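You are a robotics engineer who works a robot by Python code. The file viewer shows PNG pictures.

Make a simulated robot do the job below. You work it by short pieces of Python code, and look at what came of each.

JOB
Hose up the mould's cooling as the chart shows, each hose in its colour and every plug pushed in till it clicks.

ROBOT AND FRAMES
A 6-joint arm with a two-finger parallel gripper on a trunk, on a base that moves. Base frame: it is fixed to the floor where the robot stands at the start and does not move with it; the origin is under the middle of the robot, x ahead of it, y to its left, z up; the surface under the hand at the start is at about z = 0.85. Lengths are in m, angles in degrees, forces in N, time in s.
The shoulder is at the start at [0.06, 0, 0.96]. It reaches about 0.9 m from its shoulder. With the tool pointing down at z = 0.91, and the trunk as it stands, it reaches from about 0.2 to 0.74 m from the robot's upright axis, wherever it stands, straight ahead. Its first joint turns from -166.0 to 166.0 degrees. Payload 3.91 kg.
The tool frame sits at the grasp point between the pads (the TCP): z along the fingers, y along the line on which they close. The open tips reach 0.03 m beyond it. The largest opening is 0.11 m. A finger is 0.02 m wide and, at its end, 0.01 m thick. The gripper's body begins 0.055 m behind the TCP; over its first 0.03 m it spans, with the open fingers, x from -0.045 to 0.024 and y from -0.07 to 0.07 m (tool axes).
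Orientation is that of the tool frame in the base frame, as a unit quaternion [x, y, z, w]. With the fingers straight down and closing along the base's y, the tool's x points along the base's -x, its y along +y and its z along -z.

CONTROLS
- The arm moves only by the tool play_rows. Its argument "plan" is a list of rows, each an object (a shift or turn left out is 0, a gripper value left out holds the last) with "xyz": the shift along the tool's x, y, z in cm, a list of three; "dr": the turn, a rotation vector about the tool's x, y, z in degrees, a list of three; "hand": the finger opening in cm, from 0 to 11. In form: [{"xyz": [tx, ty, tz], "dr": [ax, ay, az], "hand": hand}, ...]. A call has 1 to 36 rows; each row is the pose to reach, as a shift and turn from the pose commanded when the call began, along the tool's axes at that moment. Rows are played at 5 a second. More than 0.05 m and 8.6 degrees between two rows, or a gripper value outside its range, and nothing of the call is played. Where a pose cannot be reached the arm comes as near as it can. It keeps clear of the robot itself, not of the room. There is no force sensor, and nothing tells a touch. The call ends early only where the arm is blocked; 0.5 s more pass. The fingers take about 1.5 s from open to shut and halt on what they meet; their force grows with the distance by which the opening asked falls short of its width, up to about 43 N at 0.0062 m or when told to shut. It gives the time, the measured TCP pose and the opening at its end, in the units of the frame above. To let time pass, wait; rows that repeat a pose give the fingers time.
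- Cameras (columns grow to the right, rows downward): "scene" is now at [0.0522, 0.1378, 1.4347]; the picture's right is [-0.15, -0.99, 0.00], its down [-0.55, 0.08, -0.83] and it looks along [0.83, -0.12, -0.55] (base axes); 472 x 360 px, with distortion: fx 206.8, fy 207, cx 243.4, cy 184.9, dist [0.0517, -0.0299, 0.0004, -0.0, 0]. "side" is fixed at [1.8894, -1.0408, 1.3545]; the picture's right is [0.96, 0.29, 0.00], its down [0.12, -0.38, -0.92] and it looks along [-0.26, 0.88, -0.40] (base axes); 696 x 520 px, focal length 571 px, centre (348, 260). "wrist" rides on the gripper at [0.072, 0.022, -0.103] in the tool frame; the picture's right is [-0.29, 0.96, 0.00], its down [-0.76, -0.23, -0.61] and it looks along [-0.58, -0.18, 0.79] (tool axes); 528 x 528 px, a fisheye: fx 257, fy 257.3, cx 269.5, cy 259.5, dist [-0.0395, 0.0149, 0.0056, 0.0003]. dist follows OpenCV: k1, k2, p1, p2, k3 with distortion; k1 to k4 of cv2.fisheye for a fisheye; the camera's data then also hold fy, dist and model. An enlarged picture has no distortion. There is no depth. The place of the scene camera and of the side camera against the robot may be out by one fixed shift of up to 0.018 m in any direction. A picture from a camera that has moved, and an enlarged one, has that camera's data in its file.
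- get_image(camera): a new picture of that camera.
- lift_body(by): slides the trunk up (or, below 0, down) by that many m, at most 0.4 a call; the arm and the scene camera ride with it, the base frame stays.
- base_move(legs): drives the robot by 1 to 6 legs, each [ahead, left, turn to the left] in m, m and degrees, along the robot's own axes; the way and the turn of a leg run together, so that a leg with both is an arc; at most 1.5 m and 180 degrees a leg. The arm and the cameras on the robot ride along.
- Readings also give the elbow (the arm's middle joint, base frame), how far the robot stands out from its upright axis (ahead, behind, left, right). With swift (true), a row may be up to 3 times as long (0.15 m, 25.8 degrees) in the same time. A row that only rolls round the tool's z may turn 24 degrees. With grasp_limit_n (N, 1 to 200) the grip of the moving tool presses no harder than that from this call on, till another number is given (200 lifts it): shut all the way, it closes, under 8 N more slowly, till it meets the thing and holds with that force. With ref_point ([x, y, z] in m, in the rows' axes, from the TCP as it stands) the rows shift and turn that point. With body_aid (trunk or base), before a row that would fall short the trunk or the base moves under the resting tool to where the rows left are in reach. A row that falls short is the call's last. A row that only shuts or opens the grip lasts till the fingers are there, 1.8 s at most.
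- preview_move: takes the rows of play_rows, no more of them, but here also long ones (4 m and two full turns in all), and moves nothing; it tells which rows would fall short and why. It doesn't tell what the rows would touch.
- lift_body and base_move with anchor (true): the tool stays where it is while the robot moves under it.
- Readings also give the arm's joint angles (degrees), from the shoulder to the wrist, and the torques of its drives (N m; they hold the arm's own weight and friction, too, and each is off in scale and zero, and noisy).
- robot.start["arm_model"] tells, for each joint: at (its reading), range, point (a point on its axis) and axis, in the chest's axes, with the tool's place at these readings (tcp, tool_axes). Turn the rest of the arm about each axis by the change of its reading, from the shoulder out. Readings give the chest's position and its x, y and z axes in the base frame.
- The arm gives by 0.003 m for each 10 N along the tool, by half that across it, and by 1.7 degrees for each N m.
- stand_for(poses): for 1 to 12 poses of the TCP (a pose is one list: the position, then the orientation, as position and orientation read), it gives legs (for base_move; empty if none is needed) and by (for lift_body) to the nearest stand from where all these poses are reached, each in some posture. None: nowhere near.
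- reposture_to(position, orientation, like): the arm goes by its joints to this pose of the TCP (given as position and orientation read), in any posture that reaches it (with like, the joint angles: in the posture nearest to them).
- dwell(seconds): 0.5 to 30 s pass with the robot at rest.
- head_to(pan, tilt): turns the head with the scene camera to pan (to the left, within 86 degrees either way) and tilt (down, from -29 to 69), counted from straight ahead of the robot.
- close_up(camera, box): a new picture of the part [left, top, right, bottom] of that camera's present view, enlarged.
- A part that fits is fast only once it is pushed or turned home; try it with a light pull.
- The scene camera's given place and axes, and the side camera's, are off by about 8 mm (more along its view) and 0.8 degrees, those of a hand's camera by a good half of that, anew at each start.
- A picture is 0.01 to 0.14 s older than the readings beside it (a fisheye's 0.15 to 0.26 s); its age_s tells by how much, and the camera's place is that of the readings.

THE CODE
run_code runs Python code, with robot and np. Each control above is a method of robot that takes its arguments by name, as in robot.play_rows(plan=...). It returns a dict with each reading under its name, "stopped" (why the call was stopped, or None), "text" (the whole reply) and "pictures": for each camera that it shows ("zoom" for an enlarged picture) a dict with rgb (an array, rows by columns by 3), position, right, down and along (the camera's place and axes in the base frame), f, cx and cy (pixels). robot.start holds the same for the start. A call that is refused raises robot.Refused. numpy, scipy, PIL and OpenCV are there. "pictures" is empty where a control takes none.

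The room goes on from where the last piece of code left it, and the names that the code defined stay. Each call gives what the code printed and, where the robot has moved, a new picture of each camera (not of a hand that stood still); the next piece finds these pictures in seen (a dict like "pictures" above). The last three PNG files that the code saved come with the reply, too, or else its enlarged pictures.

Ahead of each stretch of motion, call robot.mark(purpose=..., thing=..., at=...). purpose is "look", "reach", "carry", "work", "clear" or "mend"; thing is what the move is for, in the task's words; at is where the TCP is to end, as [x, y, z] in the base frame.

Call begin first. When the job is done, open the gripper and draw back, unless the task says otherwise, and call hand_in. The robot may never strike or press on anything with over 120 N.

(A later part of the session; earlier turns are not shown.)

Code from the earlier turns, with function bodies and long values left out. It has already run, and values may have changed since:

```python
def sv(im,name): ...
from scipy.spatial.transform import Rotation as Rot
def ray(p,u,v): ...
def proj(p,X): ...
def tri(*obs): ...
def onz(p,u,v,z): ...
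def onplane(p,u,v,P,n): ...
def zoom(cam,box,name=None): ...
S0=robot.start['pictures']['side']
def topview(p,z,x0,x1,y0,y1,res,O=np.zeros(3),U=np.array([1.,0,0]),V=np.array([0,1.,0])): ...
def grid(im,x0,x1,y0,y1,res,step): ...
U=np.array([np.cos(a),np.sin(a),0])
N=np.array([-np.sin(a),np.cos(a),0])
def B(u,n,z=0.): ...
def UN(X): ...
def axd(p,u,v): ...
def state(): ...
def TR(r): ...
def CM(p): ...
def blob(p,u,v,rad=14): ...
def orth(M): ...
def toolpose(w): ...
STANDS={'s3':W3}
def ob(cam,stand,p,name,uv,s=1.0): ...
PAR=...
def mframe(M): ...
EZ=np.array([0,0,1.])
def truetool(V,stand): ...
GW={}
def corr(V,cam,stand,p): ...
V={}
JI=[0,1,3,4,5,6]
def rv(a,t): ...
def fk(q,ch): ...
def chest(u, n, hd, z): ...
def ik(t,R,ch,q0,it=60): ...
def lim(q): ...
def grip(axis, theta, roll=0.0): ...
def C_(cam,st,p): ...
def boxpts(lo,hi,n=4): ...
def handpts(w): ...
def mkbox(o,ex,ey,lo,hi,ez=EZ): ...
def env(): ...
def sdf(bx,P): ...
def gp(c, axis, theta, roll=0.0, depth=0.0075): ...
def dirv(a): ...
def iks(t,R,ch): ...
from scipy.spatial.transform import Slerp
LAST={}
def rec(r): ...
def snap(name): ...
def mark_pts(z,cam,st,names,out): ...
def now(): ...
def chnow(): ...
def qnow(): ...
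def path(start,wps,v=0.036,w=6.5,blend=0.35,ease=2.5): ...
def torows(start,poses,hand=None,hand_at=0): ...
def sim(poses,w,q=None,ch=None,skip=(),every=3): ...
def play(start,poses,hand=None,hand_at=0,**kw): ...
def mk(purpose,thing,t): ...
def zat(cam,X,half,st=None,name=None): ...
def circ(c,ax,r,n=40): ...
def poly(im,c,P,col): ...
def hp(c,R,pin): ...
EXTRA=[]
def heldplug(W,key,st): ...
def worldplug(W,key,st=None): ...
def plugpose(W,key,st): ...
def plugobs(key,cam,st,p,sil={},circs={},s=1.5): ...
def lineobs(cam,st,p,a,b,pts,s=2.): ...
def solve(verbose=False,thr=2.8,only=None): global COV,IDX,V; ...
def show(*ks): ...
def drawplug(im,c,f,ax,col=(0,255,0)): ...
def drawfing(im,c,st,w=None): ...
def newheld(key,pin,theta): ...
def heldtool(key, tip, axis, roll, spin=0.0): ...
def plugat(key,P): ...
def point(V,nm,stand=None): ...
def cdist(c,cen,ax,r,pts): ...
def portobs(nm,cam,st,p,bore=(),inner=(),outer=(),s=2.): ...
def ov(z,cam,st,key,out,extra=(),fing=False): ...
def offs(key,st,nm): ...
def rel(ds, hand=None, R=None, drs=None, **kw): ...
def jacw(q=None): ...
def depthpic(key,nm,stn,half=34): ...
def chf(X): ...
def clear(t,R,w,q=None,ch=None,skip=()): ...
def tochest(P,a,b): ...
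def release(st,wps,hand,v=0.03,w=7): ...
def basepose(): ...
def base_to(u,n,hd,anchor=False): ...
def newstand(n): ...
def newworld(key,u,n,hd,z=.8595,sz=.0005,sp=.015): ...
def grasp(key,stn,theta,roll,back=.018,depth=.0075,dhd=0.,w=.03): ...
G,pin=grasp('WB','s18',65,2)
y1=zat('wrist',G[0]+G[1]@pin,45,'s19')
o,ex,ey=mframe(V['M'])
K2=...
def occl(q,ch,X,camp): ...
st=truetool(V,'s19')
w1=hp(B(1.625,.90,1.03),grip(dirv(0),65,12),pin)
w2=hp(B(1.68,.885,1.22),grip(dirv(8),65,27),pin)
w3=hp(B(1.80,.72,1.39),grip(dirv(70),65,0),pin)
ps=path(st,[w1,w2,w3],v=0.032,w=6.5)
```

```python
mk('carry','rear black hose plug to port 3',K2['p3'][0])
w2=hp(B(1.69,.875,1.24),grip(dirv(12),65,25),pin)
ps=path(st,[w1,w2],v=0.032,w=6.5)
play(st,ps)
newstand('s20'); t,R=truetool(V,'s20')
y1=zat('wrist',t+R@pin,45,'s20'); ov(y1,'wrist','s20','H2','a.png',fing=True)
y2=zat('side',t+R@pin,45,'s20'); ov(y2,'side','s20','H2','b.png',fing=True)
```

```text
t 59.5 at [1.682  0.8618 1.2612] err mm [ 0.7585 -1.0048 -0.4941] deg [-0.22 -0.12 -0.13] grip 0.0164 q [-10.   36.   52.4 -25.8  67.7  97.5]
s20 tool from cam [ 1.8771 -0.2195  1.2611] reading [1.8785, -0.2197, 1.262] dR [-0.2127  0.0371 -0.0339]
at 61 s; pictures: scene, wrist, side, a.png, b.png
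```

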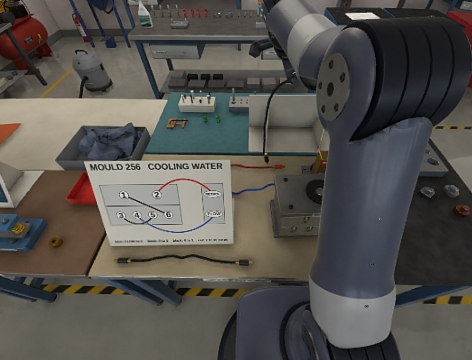

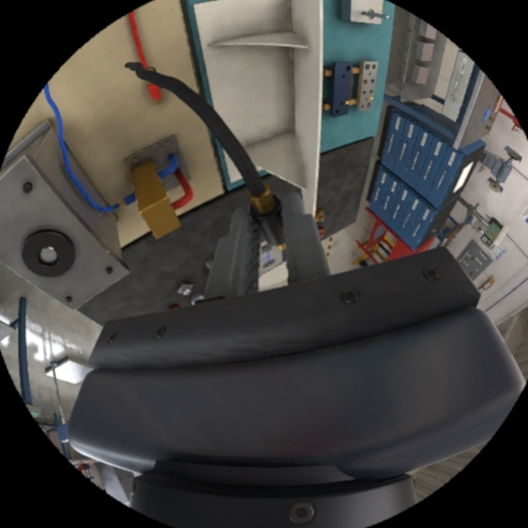

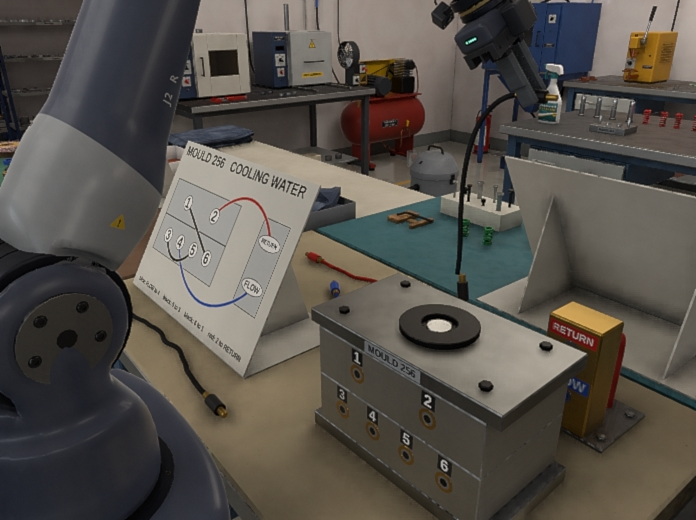

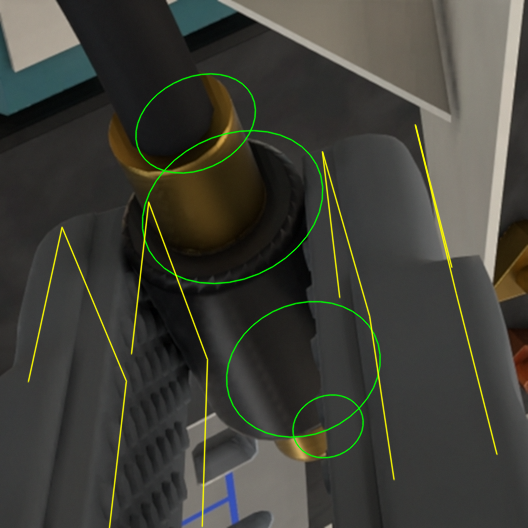

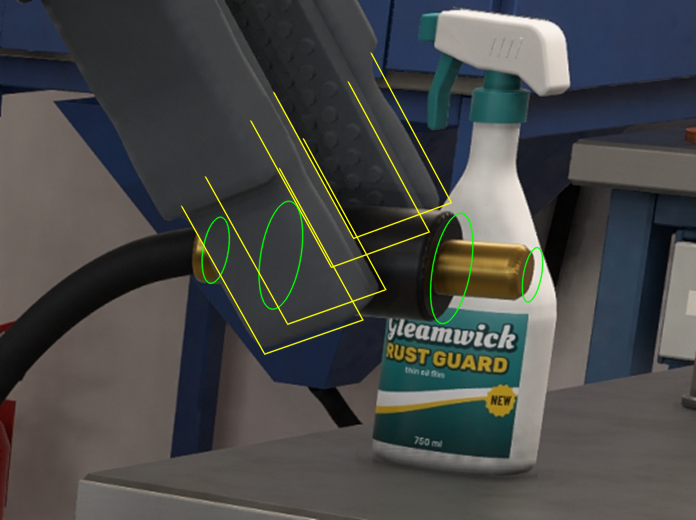

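```python
_corr=corr
def corr(V,cam,stand,p):
    if cam=='wrist' and stand in STANDS:
        w=STANDS[stand]; p=dict(p); p.update(position=w['position'],right=w['right'],down=w['down'],along=w['along'])
    return _corr(V,cam,stand,p)
plugobs('H2','wrist','s20',y1,sil=dict(fer=[(113,152),(152,225),(235,105),(262,185)],sleeve=[(165,345),(190,385)]),circs=dict(end=[(140,172),(175,170),(215,145),(109,130)],tip=[(285,453),(310,460)],front=[(240,432),(275,440)],fer0=[(195,250),(235,243),(262,205)]),s=2)
plugobs('H2','side','s20',y2,sil=dict(nose=[(455,239),(510,243),(450,294),(505,299)],sleeve=[(375,207),(430,210),(375,315),(420,318)]),circs=dict(front=[(461,230)],nose0=[(435,268)],end=[(194,255)]),s=1.5)
w=GW['s20']
lineobs('side','s20',y2,(.0098,-w/2-.0095,0),(.0098,-w/2-.0095,.03),[(190,235),(240,325)],3)
lineobs('side','s20',y2,(-.0098,w/2+.0095,0),(-.0098,w/2+.0095,.03),[(385,85),(430,175)],3)
solve(); show('H2','w_s20','len'); print(90-np.degrees(V['H2'][3]))
ov(y1,'wrist','s20','H2','a.png',fing=True); ov(y2,'side','s20','H2','b.png',fing=True)
ext=(1.6,2.5,0.3,1.0)
sv(grid(topview(C_('scene','s17',seen['scene']) if False else corr(V,'scene','s4',robot.get_image(camera='scene')['pictures']['scene']),.85,*ext,0.001,U=U,V=N),*ext,0.001,0.1),'c.png')
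```

```text
rms 0.649
   H2 wrist s20 [-0.3 -1.   0.8 -0.3  3.   1.9 -0.5 -0.3  0.   0.7  1.  -0.7  1.   0.   1.2 -0.5  0.1]
   H2 side s20 [ 0.1  1.1  0.1 -0.5 -2.9 -1.4  0.5 -0.8  5.1 -0.7 -3.4]
H2 [-0.0143 -0.0003  0.0306  0.4571 -0.0153] +- [0.0004 0.0003 0.0007 0.007  0.0063]
w_s20 [ 0.0004 -0.0004 -0.0003  0.0019 -0.0003  0.0003] +- [0.0006 0.0008 0.0007 0.0014 0.0014 0.0014]
len [ 0.0137 -0.0301 -0.0419] +- [0.0002 0.0002 0.0002]
63.81069125464866
at 64 s; pictures: a.png, b.png, c.png
```

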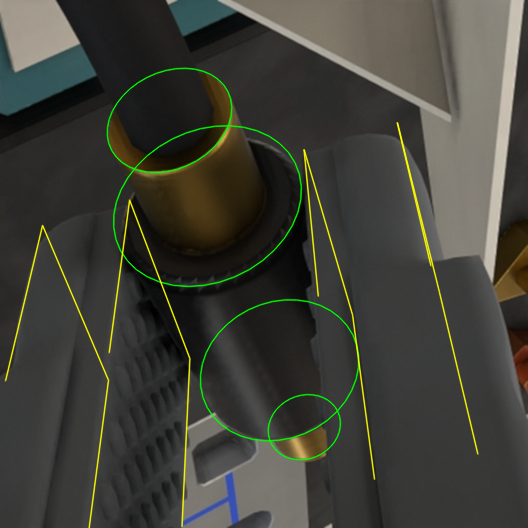

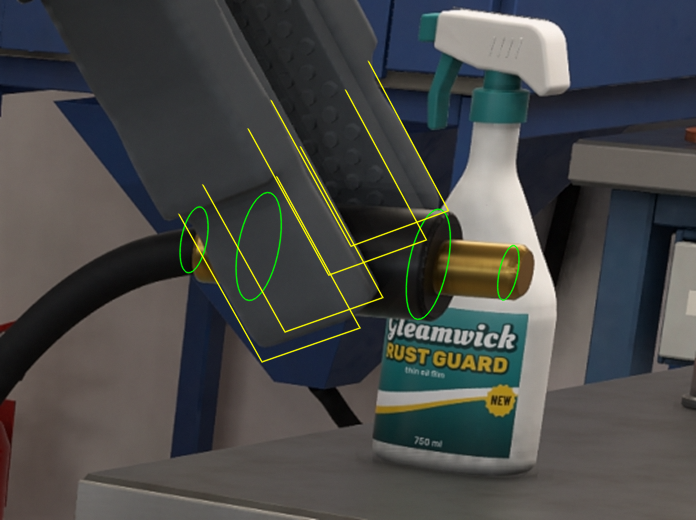

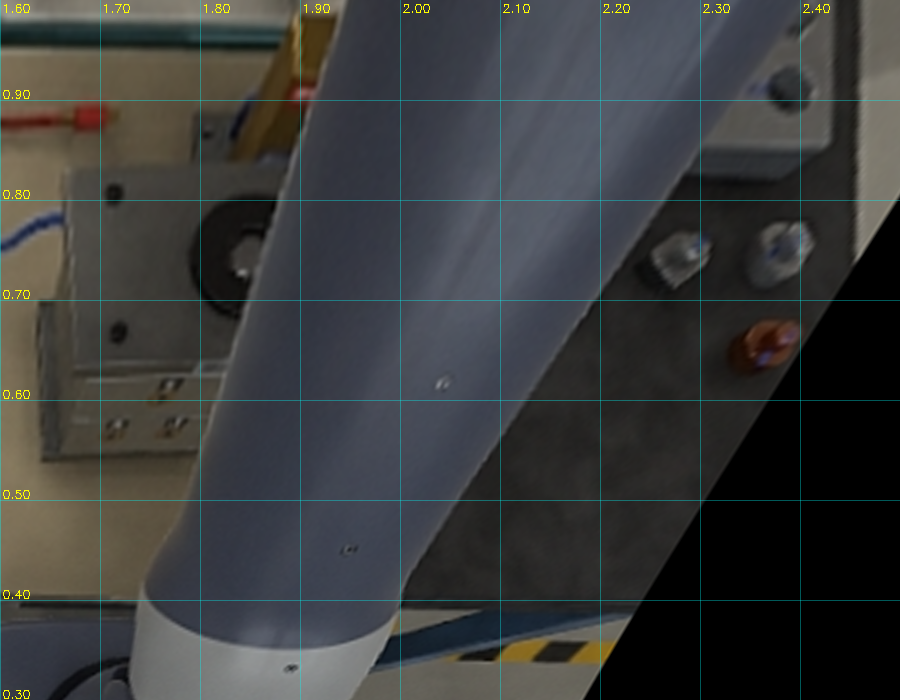

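```python
EXTRA[:]=[e for e in EXTRA if not e[0].endswith('s20')]
V['H2']=PAR['H2'][0].copy()
r=robot.get_image(camera='wrist'); print(r.keys(), r['text'])
newstand('s20'); t,R=truetool(V,'s20')
y1=zat('wrist',t+R@pin,45,'s20'); print({k:v for k,v in y1.items() if k!='rgb'},STANDS['s20']['position'])
sv(np.clip((y1['rgb']/255.)**0.7*255,0,255).astype(np.uint8),'a.png'); ov(y1,'wrist','s20','H2','b.png',fing=True)
y2=zat('side',t+R@pin,40,'s20'); sv(np.clip((y2['rgb']/255.)**0.7*255,0,255).astype(np.uint8),'c.png')
```

```text
dict_keys(['stopped', 'text', 'taken', 'pictures']) taken
s20 tool from cam [ 1.8757 -0.2203  1.2607] reading [1.8785, -0.2197, 1.262] dR [-0.207   0.1134 -0.0793]
{'position': array([ 1.7721, -0.1856,  1.3263]), 'right': array([0.5485, 0.6599, 0.5135]), 'down': array([ 0.1851, -0.6947,  0.695 ]), 'along': array([ 0.8154, -0.2863, -0.5033]), 'f': 1424.5, 'cx': 254.6, 'cy': 514.2, 'age_s': 0.182} [ 1.7721 -0.1855  1.3263]
at 69 s; pictures: a.png, b.png, c.png
```

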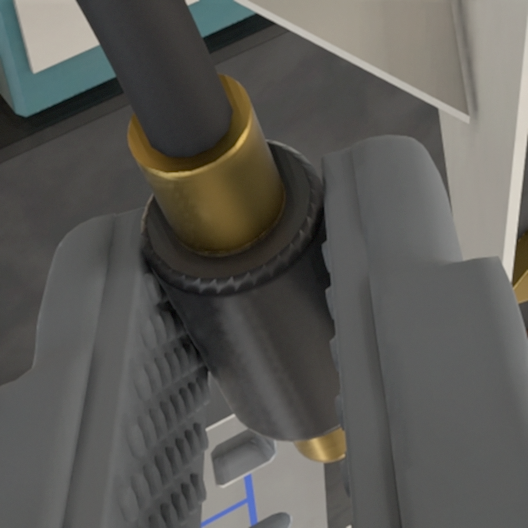

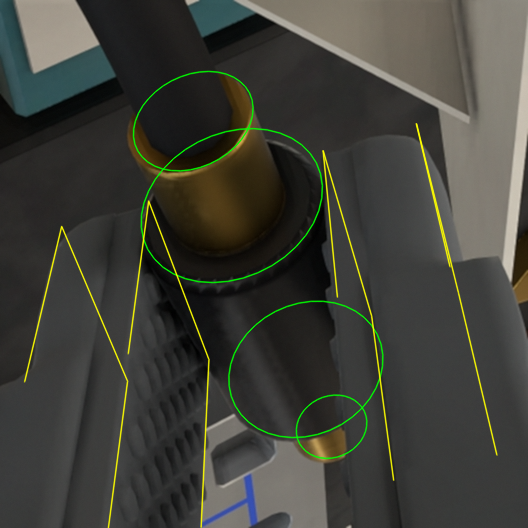

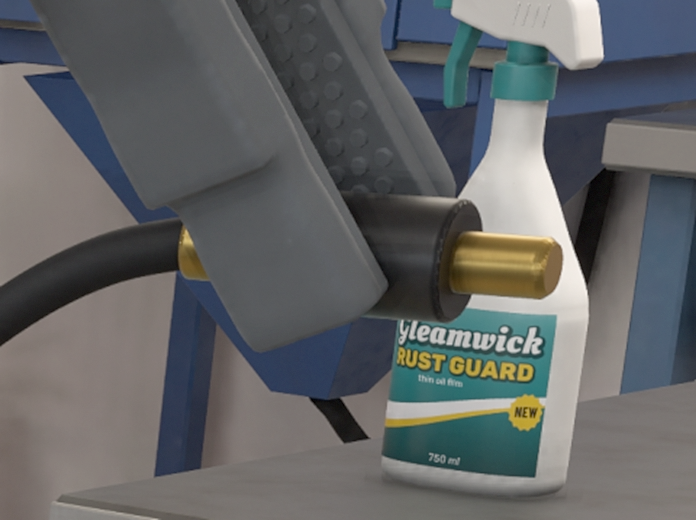

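```python
st=truetool(V,'s20')
w2b=hp(B(1.75,.80,1.39),grip(dirv(45),65,12),pin)
w3=hp(B(1.87,.70,1.40),grip(dirv(100),65,0),pin)
ps=path(st,[w2b,w3],v=0.03,w=6.5,ease=3); q=sim(ps,0.018,every=0)
ch=chnow(); ch2=(B(1.64,0.0,1.049),ch[1]); st2=tochest(w3,ch,ch2)
P3_=point(V,'p3'); o,ex,ey=mframe(V['M'])
l1=hp(B(1.945,.54,1.205),grip(dirv(135),65,0),pin); l2=hp(B(1.83,.51,1.11),grip(dirv(138),65,0),pin); l3=hp(B(1.73,.49,.98),grip(dirv(122),65,0),pin)
l4=heldtool('H2',P3_-ey*.012,ey,0)
ps2=path(st2,[l1,l2,l3,l4],v=0.028,w=6,ease=3); sim(ps2,0.018,q=q,ch=ch2,every=2)
```

```text
rows 18 max joint step 9.0 limit margin 20.2 worst ((0.1416, 'teal', 'hand'), 0)
0 [1.8209 0.5032 1.3304] [ 28  19  46  16  95 -35]  [(0.2743, 'ring', 'hand'), (0.2819, 'mtop', 'hand')]
2 [1.8495 0.5095 1.3084] [ 32  23  45  19  95 -46]  [(0.2513, 'ring', 'hand'), (0.2592, 'mtop', 'hand')]
4 [1.8924 0.5189 1.2754] [ 36  30  41  23  98 -61]  [(0.218, 'ring', 'hand'), (0.2254, 'mtop', 'hand')]
6 [1.9286 0.5267 1.2422] [ 39  37  35  25 102 -74]  [(0.1887, 'ring', 'hand'), (0.1934, 'mtop', 'hand')]
8 [1.9252 0.525  1.2085] [ 39  37  41  25  99 -81]  [(0.1564, 'ring', 'hand'), (0.1598, 'mtop', 'hand')]
10 [1.8868 0.5151 1.1741] [ 37  32  56  25  90 -84]  [(0.118, 'ring', 'hand'), (0.1246, 'mtop', 'hand')]
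12 [1.8465 0.5049 1.1383] [ 34  27  69  25  81 -85]  [(0.0868, 'ring', 'hand'), (0.0909, 'mtop', 'hand')]
14 [1.8103 0.4965 1.0983] [ 30  24  80  26  71 -82]  [(0.0565, 'ring', 'hand'), (0.057, 'mtop', 'hand')]
16 [1.7765 0.4893 1.0555] [ 26  22  90  27  60 -78]  [(0.0272, 'mtop', 'hand'), (0.0388, 'ring', 'hand')]
18 [1.7453 0.4832 1.0144] [ 22  22  99  28  48 -72]  [(0.0291, 'mould', 'hand'), (0.0296, 'mtop', 'hand')]
20 [1.7244 0.4817 0.9802] [ 18  23 105  28  36 -62]  [(0.0311, 'mould', 'hand'), (0.0409, 'mtop', 'hand')]
22 [1.7098 0.483  0.9503] [ 13  25 109  25  25 -45]  [(0.0319, 'mould', 'hand'), (0.0363, 'mtop', 'hand')]
24 [1.7001 0.484  0.9303] [  9  27 111  18  18 -30]  [(0.033, 'mould', 'hand'), (0.0383, 'mtop', 'hand')]
25 [1.6989 0.4841 0.9278] [  9  28 111  17  18 -27]  [(0.0331, 'mould', 'hand'), (0.0386, 'mtop', 'hand')]
rows 26 max joint step 9.2 limit margin 13.4 worst ((0.0267, 'mtop', 'hand'), 17)
at 69 s; pictures: none, as the robot has not moved
```

```python
def best():
    t,R=now(); return (t+np.array(LAST['position']))/2, Slerp([0,1],Rot.from_matrix([R,Rot.from_quat(LAST['orientation']).as_matrix()]))(0.5).as_matrix()
play(st,ps)
base_to(1.64,0.0,-1)
rec(robot.lift_body(by=-0.09))
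st=best(); print(UN(st[0]))
ps2=path(st,[l1,l2,l3,l4],v=0.028,w=6,ease=3)
play(st,ps2)
newstand('s21'); t,R=truetool(V,'s21')
y1=zat('wrist',t+R@pin,45,'s21'); ov(y1,'wrist','s21','H2','a.png',extra=['p3'])
y2=zat('side',P3_-ey*.025,50,'s21'); ov(y2,'side','s21','H2','b.png',extra=['p3','p4'],fing=True)
y3=zat('scene',B(1.83,.47,.88),70,'s21','c.png')
```

```text
t 75.5 at [1.8718 0.6887 1.4225] err mm [-0.1525 -0.3534 -1.3711] deg [ 0.1   0.26 -0.2 ] grip 0.0164 q [ 27.2  18.8  45.9  15.6  95.  -33.9]
base [ 1.641 -0.    -0.944] t 77.8
[1.8166 0.5029 1.3342]
t 85.5 at [1.6968 0.4846 0.9284] err mm [-2.0879  0.5308  0.5961] deg [ 0.09 -0.01  0.13] grip 0.0164 q [  9.2  27.7 110.8  17.7  17.6 -28.1]
s21 tool from cam [ 1.6796 -0.5412  0.9284] reading [1.6824, -0.542, 0.928] dR [0.052  0.0425 0.1405]
at 86 s; pictures: scene, wrist, side, a.png, b.png, c.png
```

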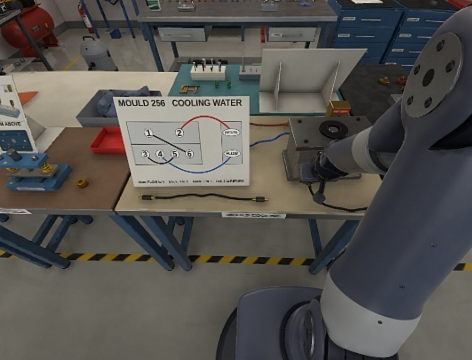

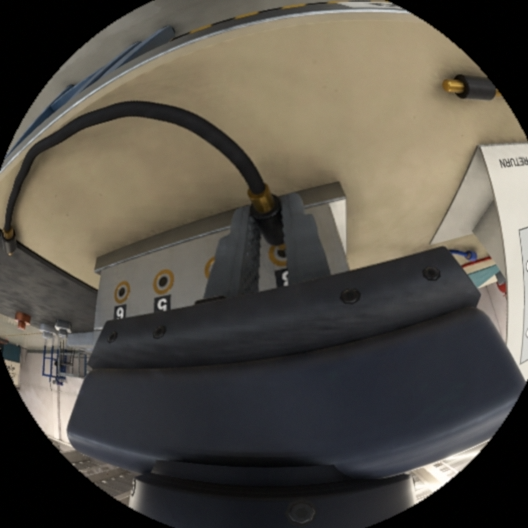

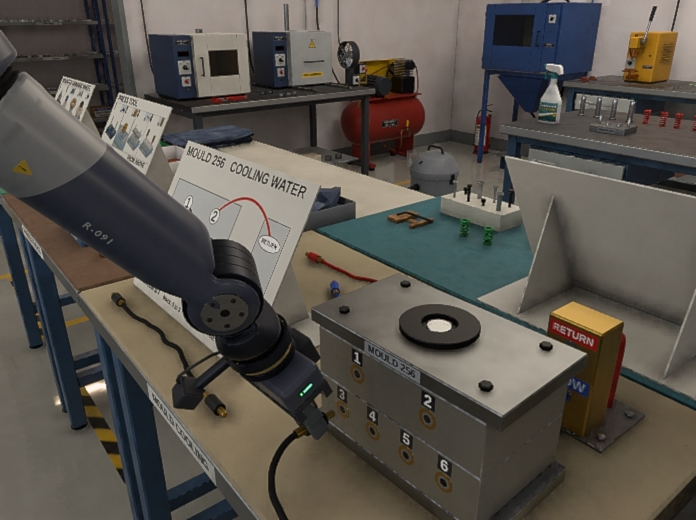

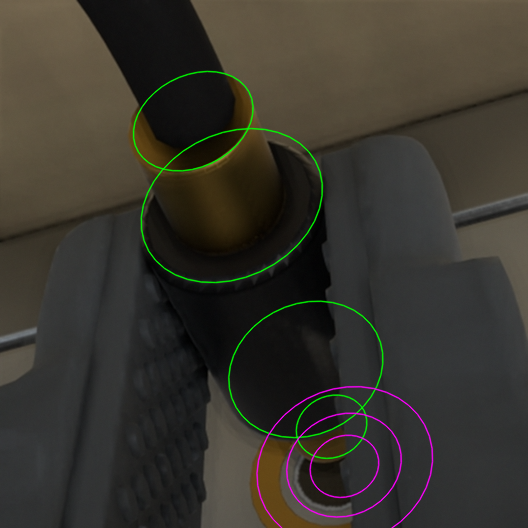

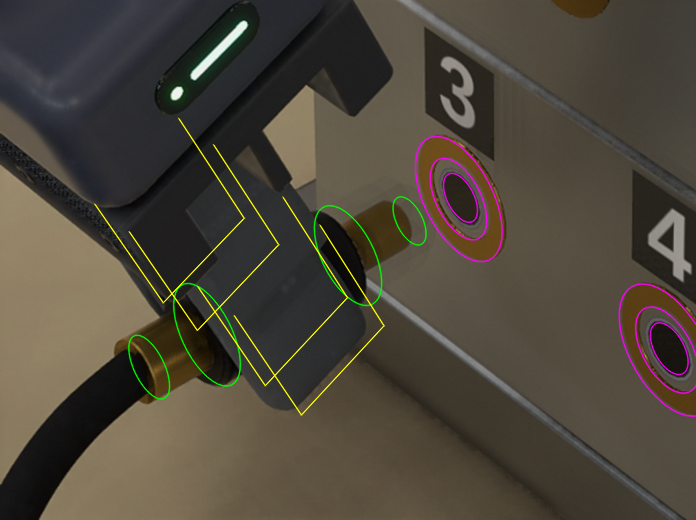

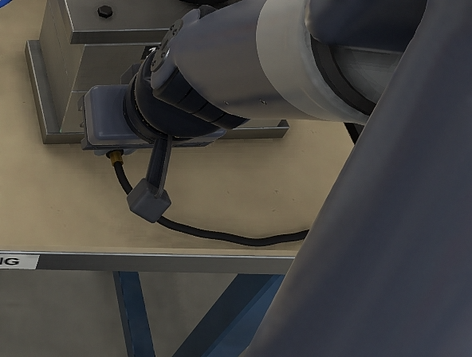

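```python
def gam(z,name,g=0.7): sv(np.clip((z['rgb']/255.)**g*255,0,255).astype(np.uint8),name)
y1=zat('wrist',P3_-ey*.033,54,'s21'); gam(y1,'a.png')
y2=zat('side',P3_-ey*.028,42,'s21'); gam(y2,'b.png')
y3=zoom('wrist',[100,245,190,325]); mark_pts(y3,'wrist','s21',['p5','p6'],'c.png')
```

```text
p5 402.0 227.8
p6 169.7 285.3
at 86 s; pictures: a.png, b.png, c.png
```

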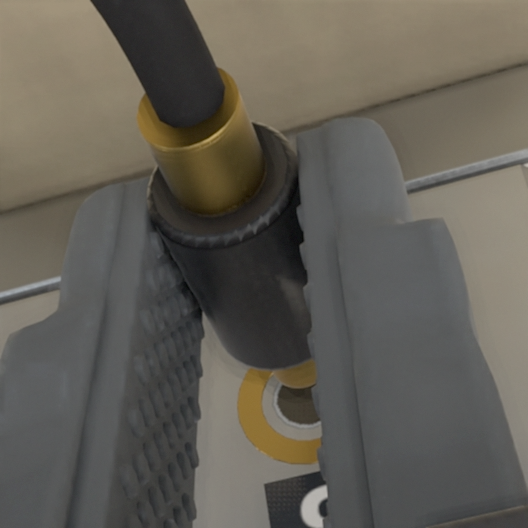

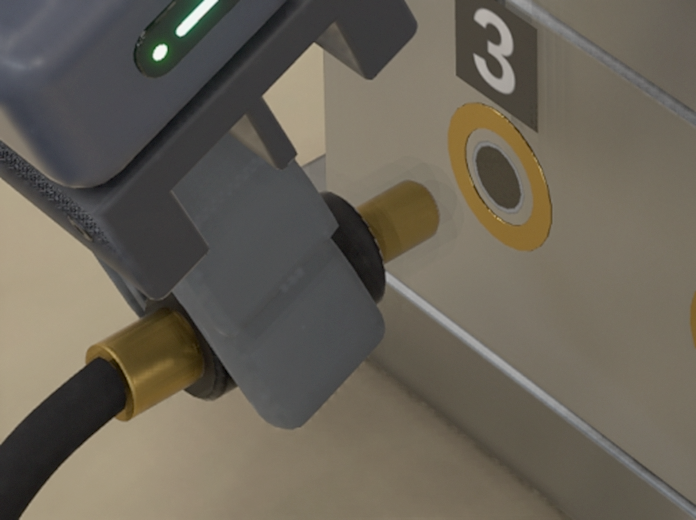

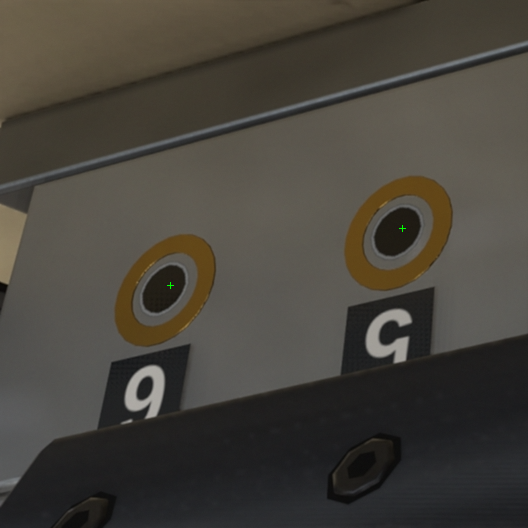

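```python
PAR['ringM']=(np.array([.005,.0076,.0115,0]),np.array([.0003,.0003,.0003,.0003]))
plugobs('H2','side','s21',y2,sil=dict(nose=[(362,205),(400,183),(390,260),(428,238)],fer=[(105,340),(160,309),(140,412),(190,386)]),circs=dict(tip=[(425,187),(438,205),(438,225)],end=[(88,352),(104,349),(122,372),(133,400),(128,419)],front=[(345,199),(372,232),(385,280)]),s=1.5)
ob('side','s21',y2,'p3',blob(y2,498,175,50),1.0)
plugobs('H2','wrist','s21',y1,sil=dict(fer=[(143,132),(178,200),(240,92),(262,155)]),circs=dict(end=[(160,147),(195,147),(228,122),(139,115)],fer0=[(210,215),(245,200)],front=[(245,362),(280,367),(305,360)],tip=[(285,385),(305,387)]),s=1.5)
portobs('p3','wrist','s21',y1,outer=[(238,400),(248,438),(275,459),(305,464),(245,375)],inner=[(263,402),(275,430),(305,439)],bore=[(277,402),(286,419),(305,424)],s=1.5)
ob('wrist','s21',y3,'p5',blob(y3,397,232,40),1.5); ob('wrist','s21',y3,'p6',blob(y3,164,290,40),1.5)
solve(); show('H2','w_s21','M','pz','ringM','wt','wr'); e=offs('H2','s21','p3')
ov(y1,'wrist','s21','H2','a.png',extra=['p3']); ov(y2,'side','s21','H2','b.png',extra=['p3'],fing=True)
```

```text
rms 0.583
   wrist s3 p1,p2,p3,p4,p5,p6,tFL,bFL,tFL,tBL,bFL,bBL,chBR,chFt,fe,ff,fa,fb,Atip,Afer [ 0.3  0.6 -0.7 -2.8  0.4  0.1 -0.1 -1.2  0.5 -1.  -0.7  1.7  0.5  0.4 -2.1  0.2  2.  -0.6  0.4  1.1  0.6 -0.  -0.4  0.2 -0.  -0.2  0.   0.  -0.
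  0.1 -0.4 -0.2  0.4  0.4  0.1 -0.4 -0.3  0.3 -0.9  0.3]
H2 [-0.0155 -0.0002  0.0329  0.4361 -0.0032] +- [0.0004 0.0002 0.0007 0.0052 0.0046]
w_s21 [ 0.0002 -0.0006 -0.0005  0.0007 -0.0014  0.0018] +- [0.0007 0.0005 0.0006 0.0015 0.0014 0.002 ]
M [1.7754 0.5418 0.0344] +- [0.0041 0.0006 0.0021]
pz [0.9684 0.9041] +- [0.0006 0.0006]
ringM [0.0049 0.0073 0.0114 0.0003] +- [0.0002 0.0002 0.0002 0.0003]
wt [-0.0006  0.006   0.0026] +- [0.0003 0.0004 0.0005]
wr [-0.0002 -0.0017  0.0027] +- [0.0017 0.002  0.0016]
nose - port: right, in, up (mm) [ -1.62 -13.1    0.73] +- [0.26 0.29 0.27] axis right/up (deg) [-0.09  0.18] +- [0.27 0.3 ]
at 86 s; pictures: a.png, b.png
```

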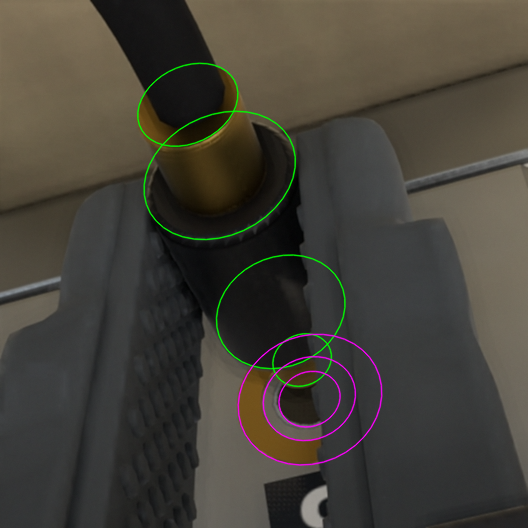

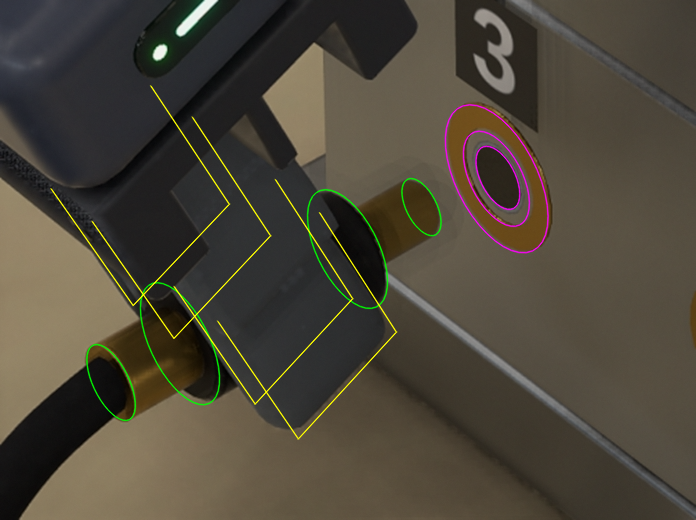

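```python
def axes(nm): return mframe(V['M' if nm[0]=='p' else 'Mn'])[1:]
def enter(key,stn,nm,e,depth=.005):
    ex,ey=axes(nm); t,R=truetool(V,stn); f,ax=heldplug(V,key,stn); tip=f+ax*V['len'][0]
    w=np.cross(ax,ey); lat=-e[0]*ex-e[2]*EZ-np.cross(w,tip-t); gap=-e[1]
    s=list(np.linspace(0,gap-.002,max(int(np.ceil(gap/.005)),1)+1)[1:]); k=len(s); s+=list(np.arange(gap+.001,gap+depth+1e-6,.002))
    fr=[min(1,(i+1)/max(k-1,1)) for i in range(len(s))]
    mk('work','plug into '+{'FLO':'FLOW','RET':'RETURN'}.get(nm,'port '+nm[1:]),t+ey*(gap+.0137))
    rel([lat*a+ey*x for a,x in zip(fr,s)],R=R,drs=[w*a for a in fr]); return s[-1]-gap
def force(nm,tq0):
    Jv,_=jacw(); d=np.array(LAST['joint torques'])[JI]-tq0; Wt=np.array([1/.5,1/.7,1/.5,1/.25,1/.2,1/.1]); F=np.linalg.lstsq(Jv*Wt[:,None],d*Wt,rcond=None)[0]; ex,ey=axes(nm); print('force right,in,up',np.round([F@ex,F@ey,F[2]],1)); return F@ey
def sidepic(key,nm,stn):
    newstand(stn); ex,ey=axes(nm); X=point(V,nm)
    z=zat('wrist',X-ey*.006,32,stn); gam(z,'a.png')
    z2=zat('side',X-ey*.012,32,stn); gam(z2,'b.png')
    f,ax=heldplug(V,key,stn); d=f-X; print('sleeve front - port by readings (mm)',np.round(np.array([d@ex,d@ey,d[2]])*1000,1),'axis right/up',np.round(np.degrees([ax@ex,ax[2]]),1)); return z,z2
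tq0=np.array(LAST['joint torques'])[JI]
d0=enter('H2','s21','p3',e); print(d0); force('p3',tq0)
_=sidepic('H2','p3','s22')
```

```text
t 86.9 cam [1.6983 0.5011 0.9279] tcp [1.6988 0.5011 0.926 ] grip 0.0164 tq [-0.23, -10.63, -0.15, -5.4, 0.14, -0.53, -0.02]
0.0050000000000000044
force right,in,up [-1.   2.2 -1.1]
s22 tool from cam [ 1.69   -0.5284  0.9279] reading [1.6904, -0.5286, 0.926] dR [ 0.0583 -0.0469 -0.1022]
sleeve front - port by readings (mm) [  0.3 -10.1  -0.3] axis right/up [0. 0.]
at 87 s; pictures: scene, wrist, side, a.png, b.png
```

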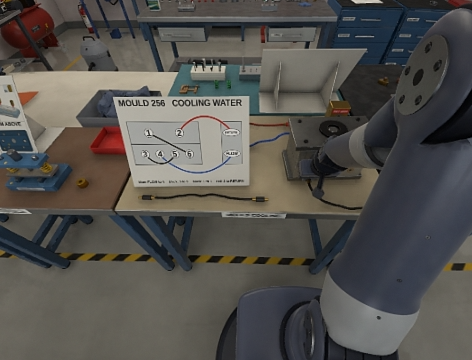

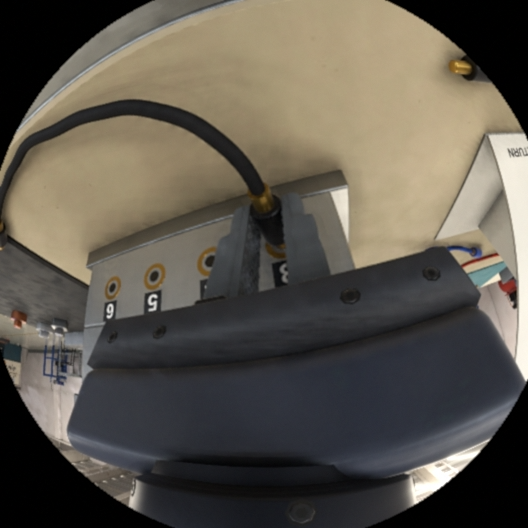

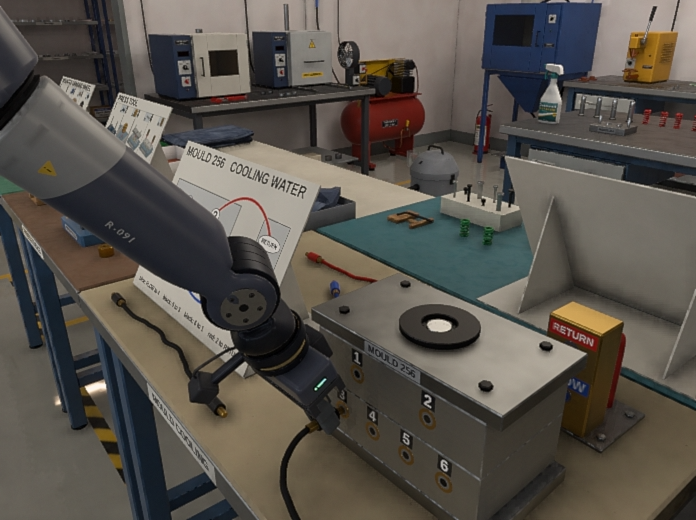

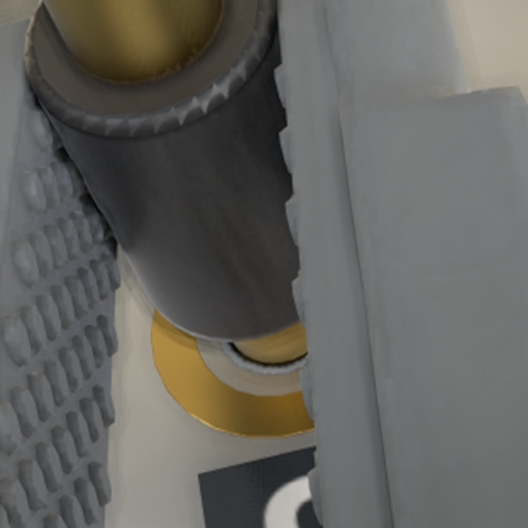

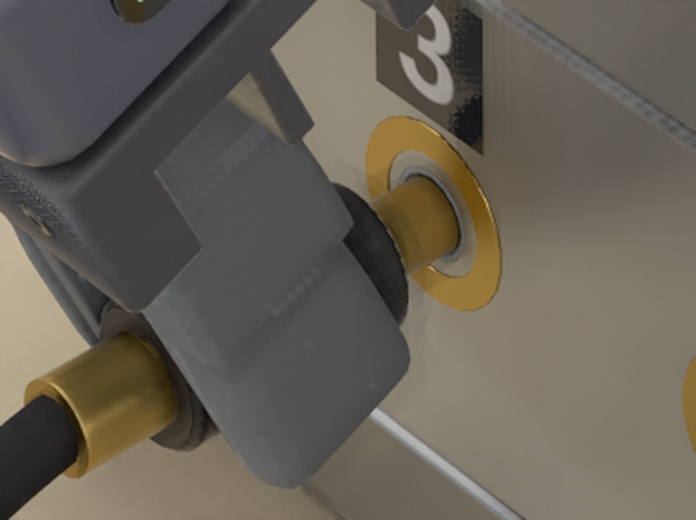

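```python
def push(nm,d,step=.0035):
    ex,ey=axes(nm); n=max(int(np.ceil(abs(d)/step)),1); rel([ey*x for x in np.linspace(0,d,n+1)[1:]])
push('p3',.0187); force('p3',tq0)
_=sidepic('H2','p3','s23')
```

```text
t 88.3 cam [1.6979 0.5117 0.9275] tcp [1.6987 0.5127 0.9278] grip 0.0164 tq [-2.55, -11.88, 0.45, -12.32, 0.66, -3.45, 0.02]
force right,in,up [-2.9 20.3 -3.2]
s23 tool from cam [ 1.6956 -0.5193  0.9275] reading [1.6968, -0.5189, 0.9278] dR [-0.2026 -0.1378 -0.041 ]
sleeve front - port by readings (mm) [ 0.4  0.7 -0. ] axis right/up [ 0.1 -0.8]
at 88 s; pictures: scene, wrist, side, a.png, b.png
```

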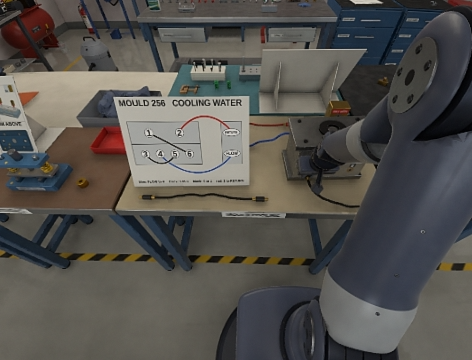

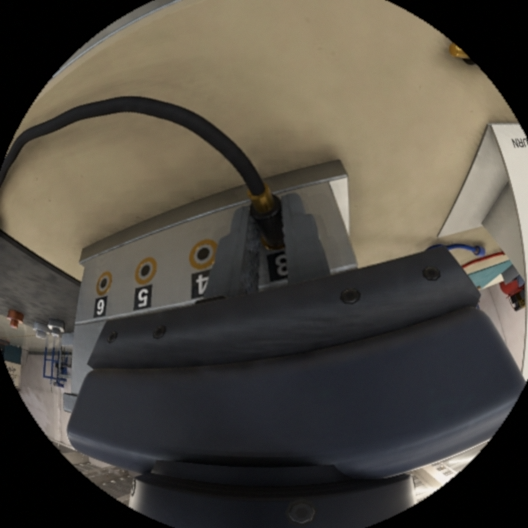

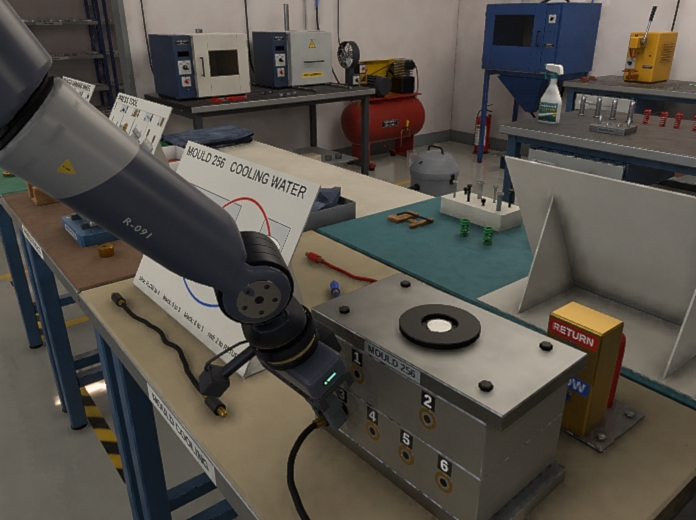

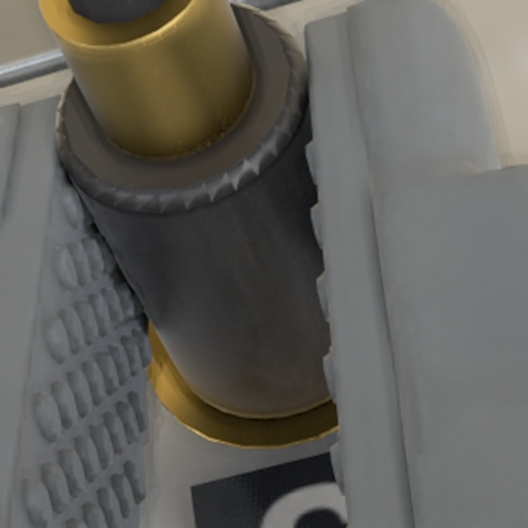

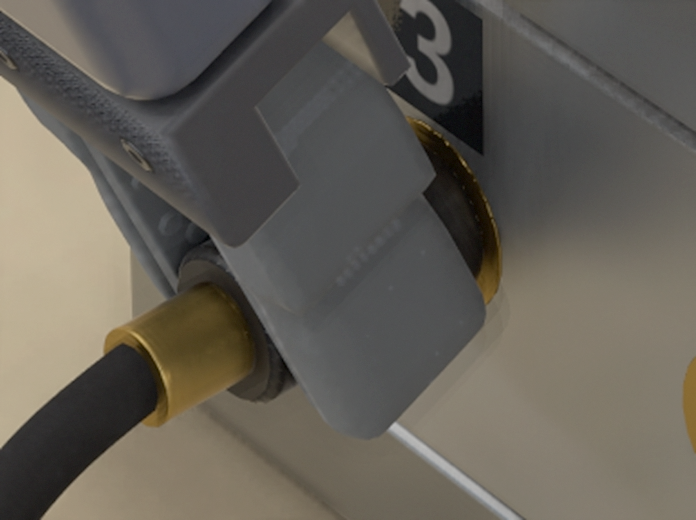

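```python
def pull(nm,extra,back):
    ex,ey=axes(nm); s=([extra] if extra else [])+list(np.linspace(extra,-back,5)[1:]); rel([ey*x for x in s])
pull('p3',.002,.0135); force('p3',tq0)
_=sidepic('H2','p3','s24')
```

```text
t 89.6 cam [1.697  0.5118 0.9274] tcp [1.6987 0.5119 0.927 ] grip 0.0164 tq [1.12, -11.36, 0.21, -1.83, -0.03, 0.89, -0.1]
force right,in,up [ 0.1 -9.   3.4]
s24 tool from cam [ 1.6948 -0.5187  0.9274] reading [1.6964, -0.5196, 0.927] dR [-0.0439 -0.0288 -0.0658]
sleeve front - port by readings (mm) [0.  0.7 0. ] axis right/up [0.1 0.2]
at 90 s; pictures: scene, wrist, side, a.png, b.png
```

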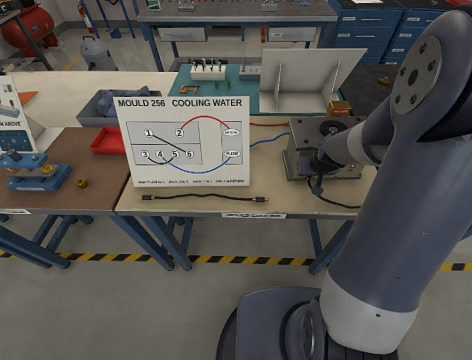

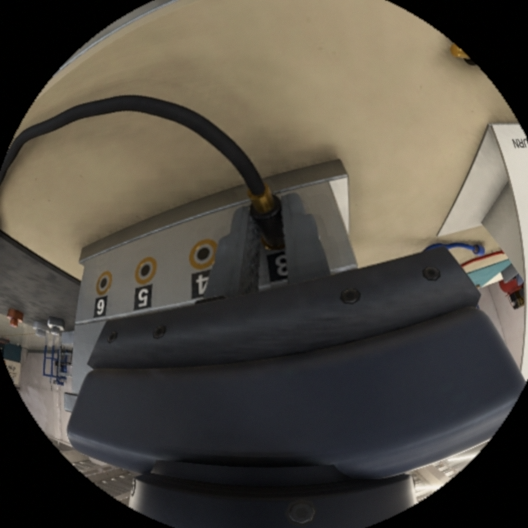

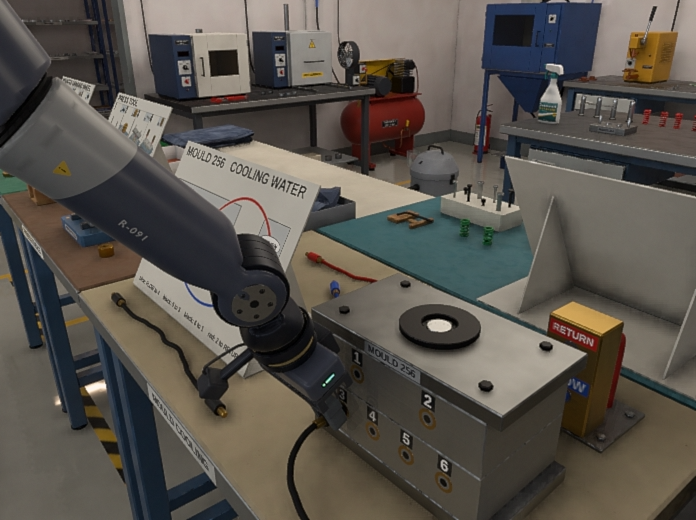

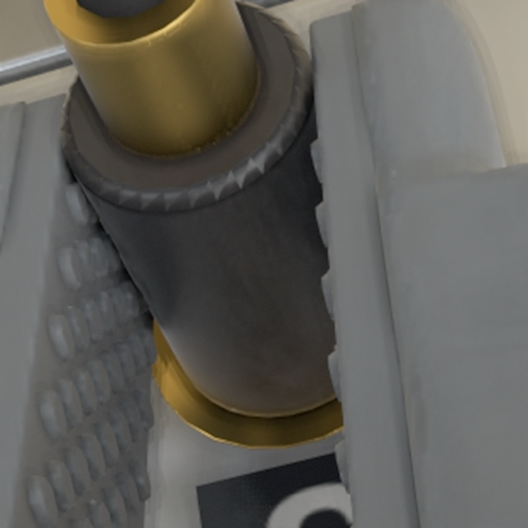

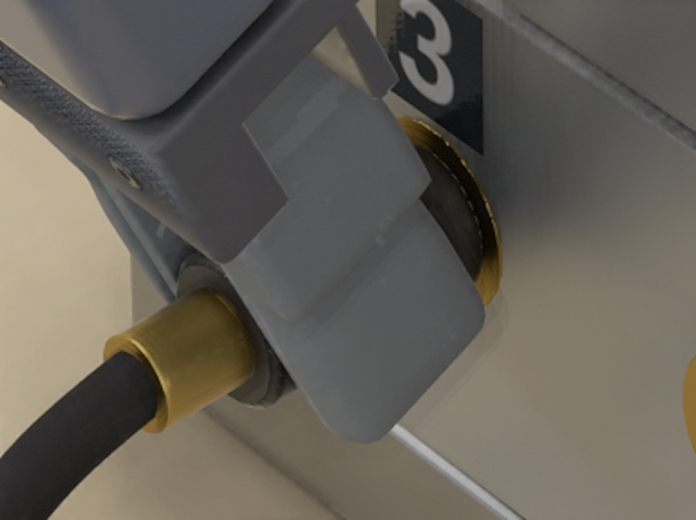

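```python
c=C_('wrist','s21',STANDS['s21'])
print([UN(onz(c,*uv,.859)) for uv in [(12,253),(9,243),(9,232),(12,205),(25,160)]])
ext=(1.65,2.15,0.3,0.65)
sv(grid(topview(c,.857,*ext,0.0007,U=U,V=N),*ext,0.0007,0.05),'a.png')
```

```text
[array([2.0059, 0.4705, 0.859 ]), array([1.9851, 0.4563, 0.859 ]), array([1.9609, 0.4451, 0.859 ]), array([1.9115, 0.4247, 0.859 ]), array([1.8504, 0.4034, 0.859 ])]
at 90 s; pictures: a.png
```

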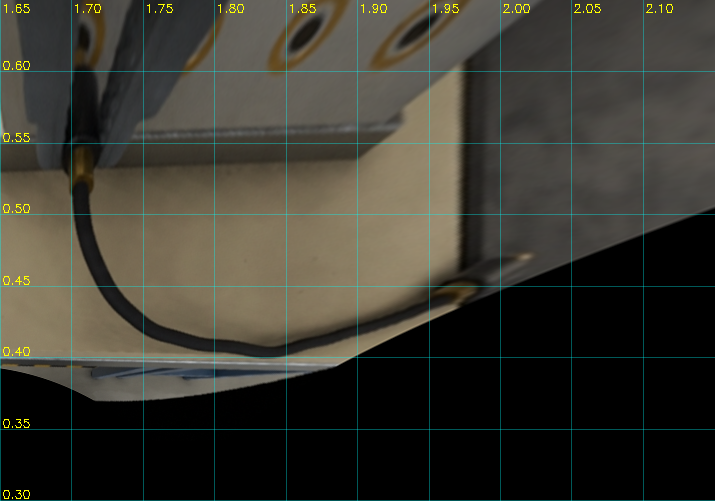

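```python
def letgo(nm,thing,hand=.032,up=.045,pulled=.004):
    ex,ey=axes(nm); st=best(); st=(st[0]-ey*pulled,st[1]); w1=(st[0]-st[1][:,2]*up-ey*.004,st[1]); mk('clear',thing,w1[0]); return st,w1
st,w1=letgo('p3','black plug in port 3')
G=gp(B(1.99,.46,.859),dirv(25),65); pre=(G[0]-G[1][:,2]*.055+EZ*.005,G[1])
mid=(B(1.85,.45,1.0),Slerp([0,1],Rot.from_matrix([st[1],G[1]]))(0.55).as_matrix())
ps=path(st,[w1,mid,pre],v=0.033,w=7); sim(ps,.032,every=2)
k=3
rows=[{'hand':3.2}]+torows(st,ps[:k],.032); r=rec(robot.play_rows(plan=rows))
mk('reach','free plug of the black hose from port 3',G[0])
ps=path(ps[k-1],[mid,pre],v=0.033,w=7); st=path(st,[w1,mid,pre],v=0.033,w=7)[k-1]
play(st,ps)
newstand('s25'); y1=zat('wrist',B(1.99,.46,.859),50,'s25'); gam(y1,'a.png')
y2=zat('side',point(V,'p3')-ey*.02,40,'s25'); PAR_=None
im=y2['rgb'].copy(); drawplug(im,C_('side','s25',y2),point(V,'p3'),ey); sv(im,'b.png')
```

```text
0 [1.6981 0.5047 0.9327] [  8  29 107  14  19 -24]  [(0.0126, 'mould', 'hand'), (0.0184, 'mtop', 'hand')]
2 [1.7069 0.4833 0.9688] [ 10  22 109  11  24 -20]  [(0.0335, 'mould', 'hand'), (0.0447, 'mtop', 'hand')]
4 [1.761  0.4704 0.9811] [ 16  20 109   3  26  -6]  [(0.043, 'mould', 'hand'), (0.0532, 'mtop', 'hand')]
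6 [1.8158 0.4579 0.9924] [ 22  20 107  -3  28   6]  [(0.0537, 'mould', 'hand'), (0.0603, 'mtop', 'hand')]
8 [1.8679 0.4498 0.9875] [ 27  23 104 -11  29  20]  [(0.0595, 'mtop', 'hand'), (0.0616, 'mould', 'hand')]
10 [1.9166 0.4472 0.9619] [ 30  29 100 -19  29  37]  [(0.0462, 'mtop', 'hand'), (0.051, 'mould', 'hand')]
12 [1.954  0.4457 0.9405] [ 33  34  96 -25  30  49]  [(0.0446, 'mtop', 'hand'), (0.0499, 'mould', 'hand')]
13 [1.9588 0.4455 0.9378] [ 33  35  95 -25  30  51]  [(0.0465, 'mtop', 'hand'), (0.0519, 'mould', 'hand')]
rows 14 max joint step 8.4 limit margin 42.8 worst ((0.0126, 'mould', 'hand'), 0)
t 95.1 at [1.9607 0.4463 0.9364] err mm [ 1.8909  0.8305 -1.4027] deg [-0.49  0.2  -0.01] grip 0.0325 q [ 33.5  35.6  94.5 -24.9  30.9  49.8]
s25 tool from cam [ 1.8776 -0.7199  0.9364] reading [1.8764, -0.7187, 0.9377] dR [-0.0431 -0.0256 -0.0481]
at 95 s; pictures: scene, wrist, side, a.png, b.png
```

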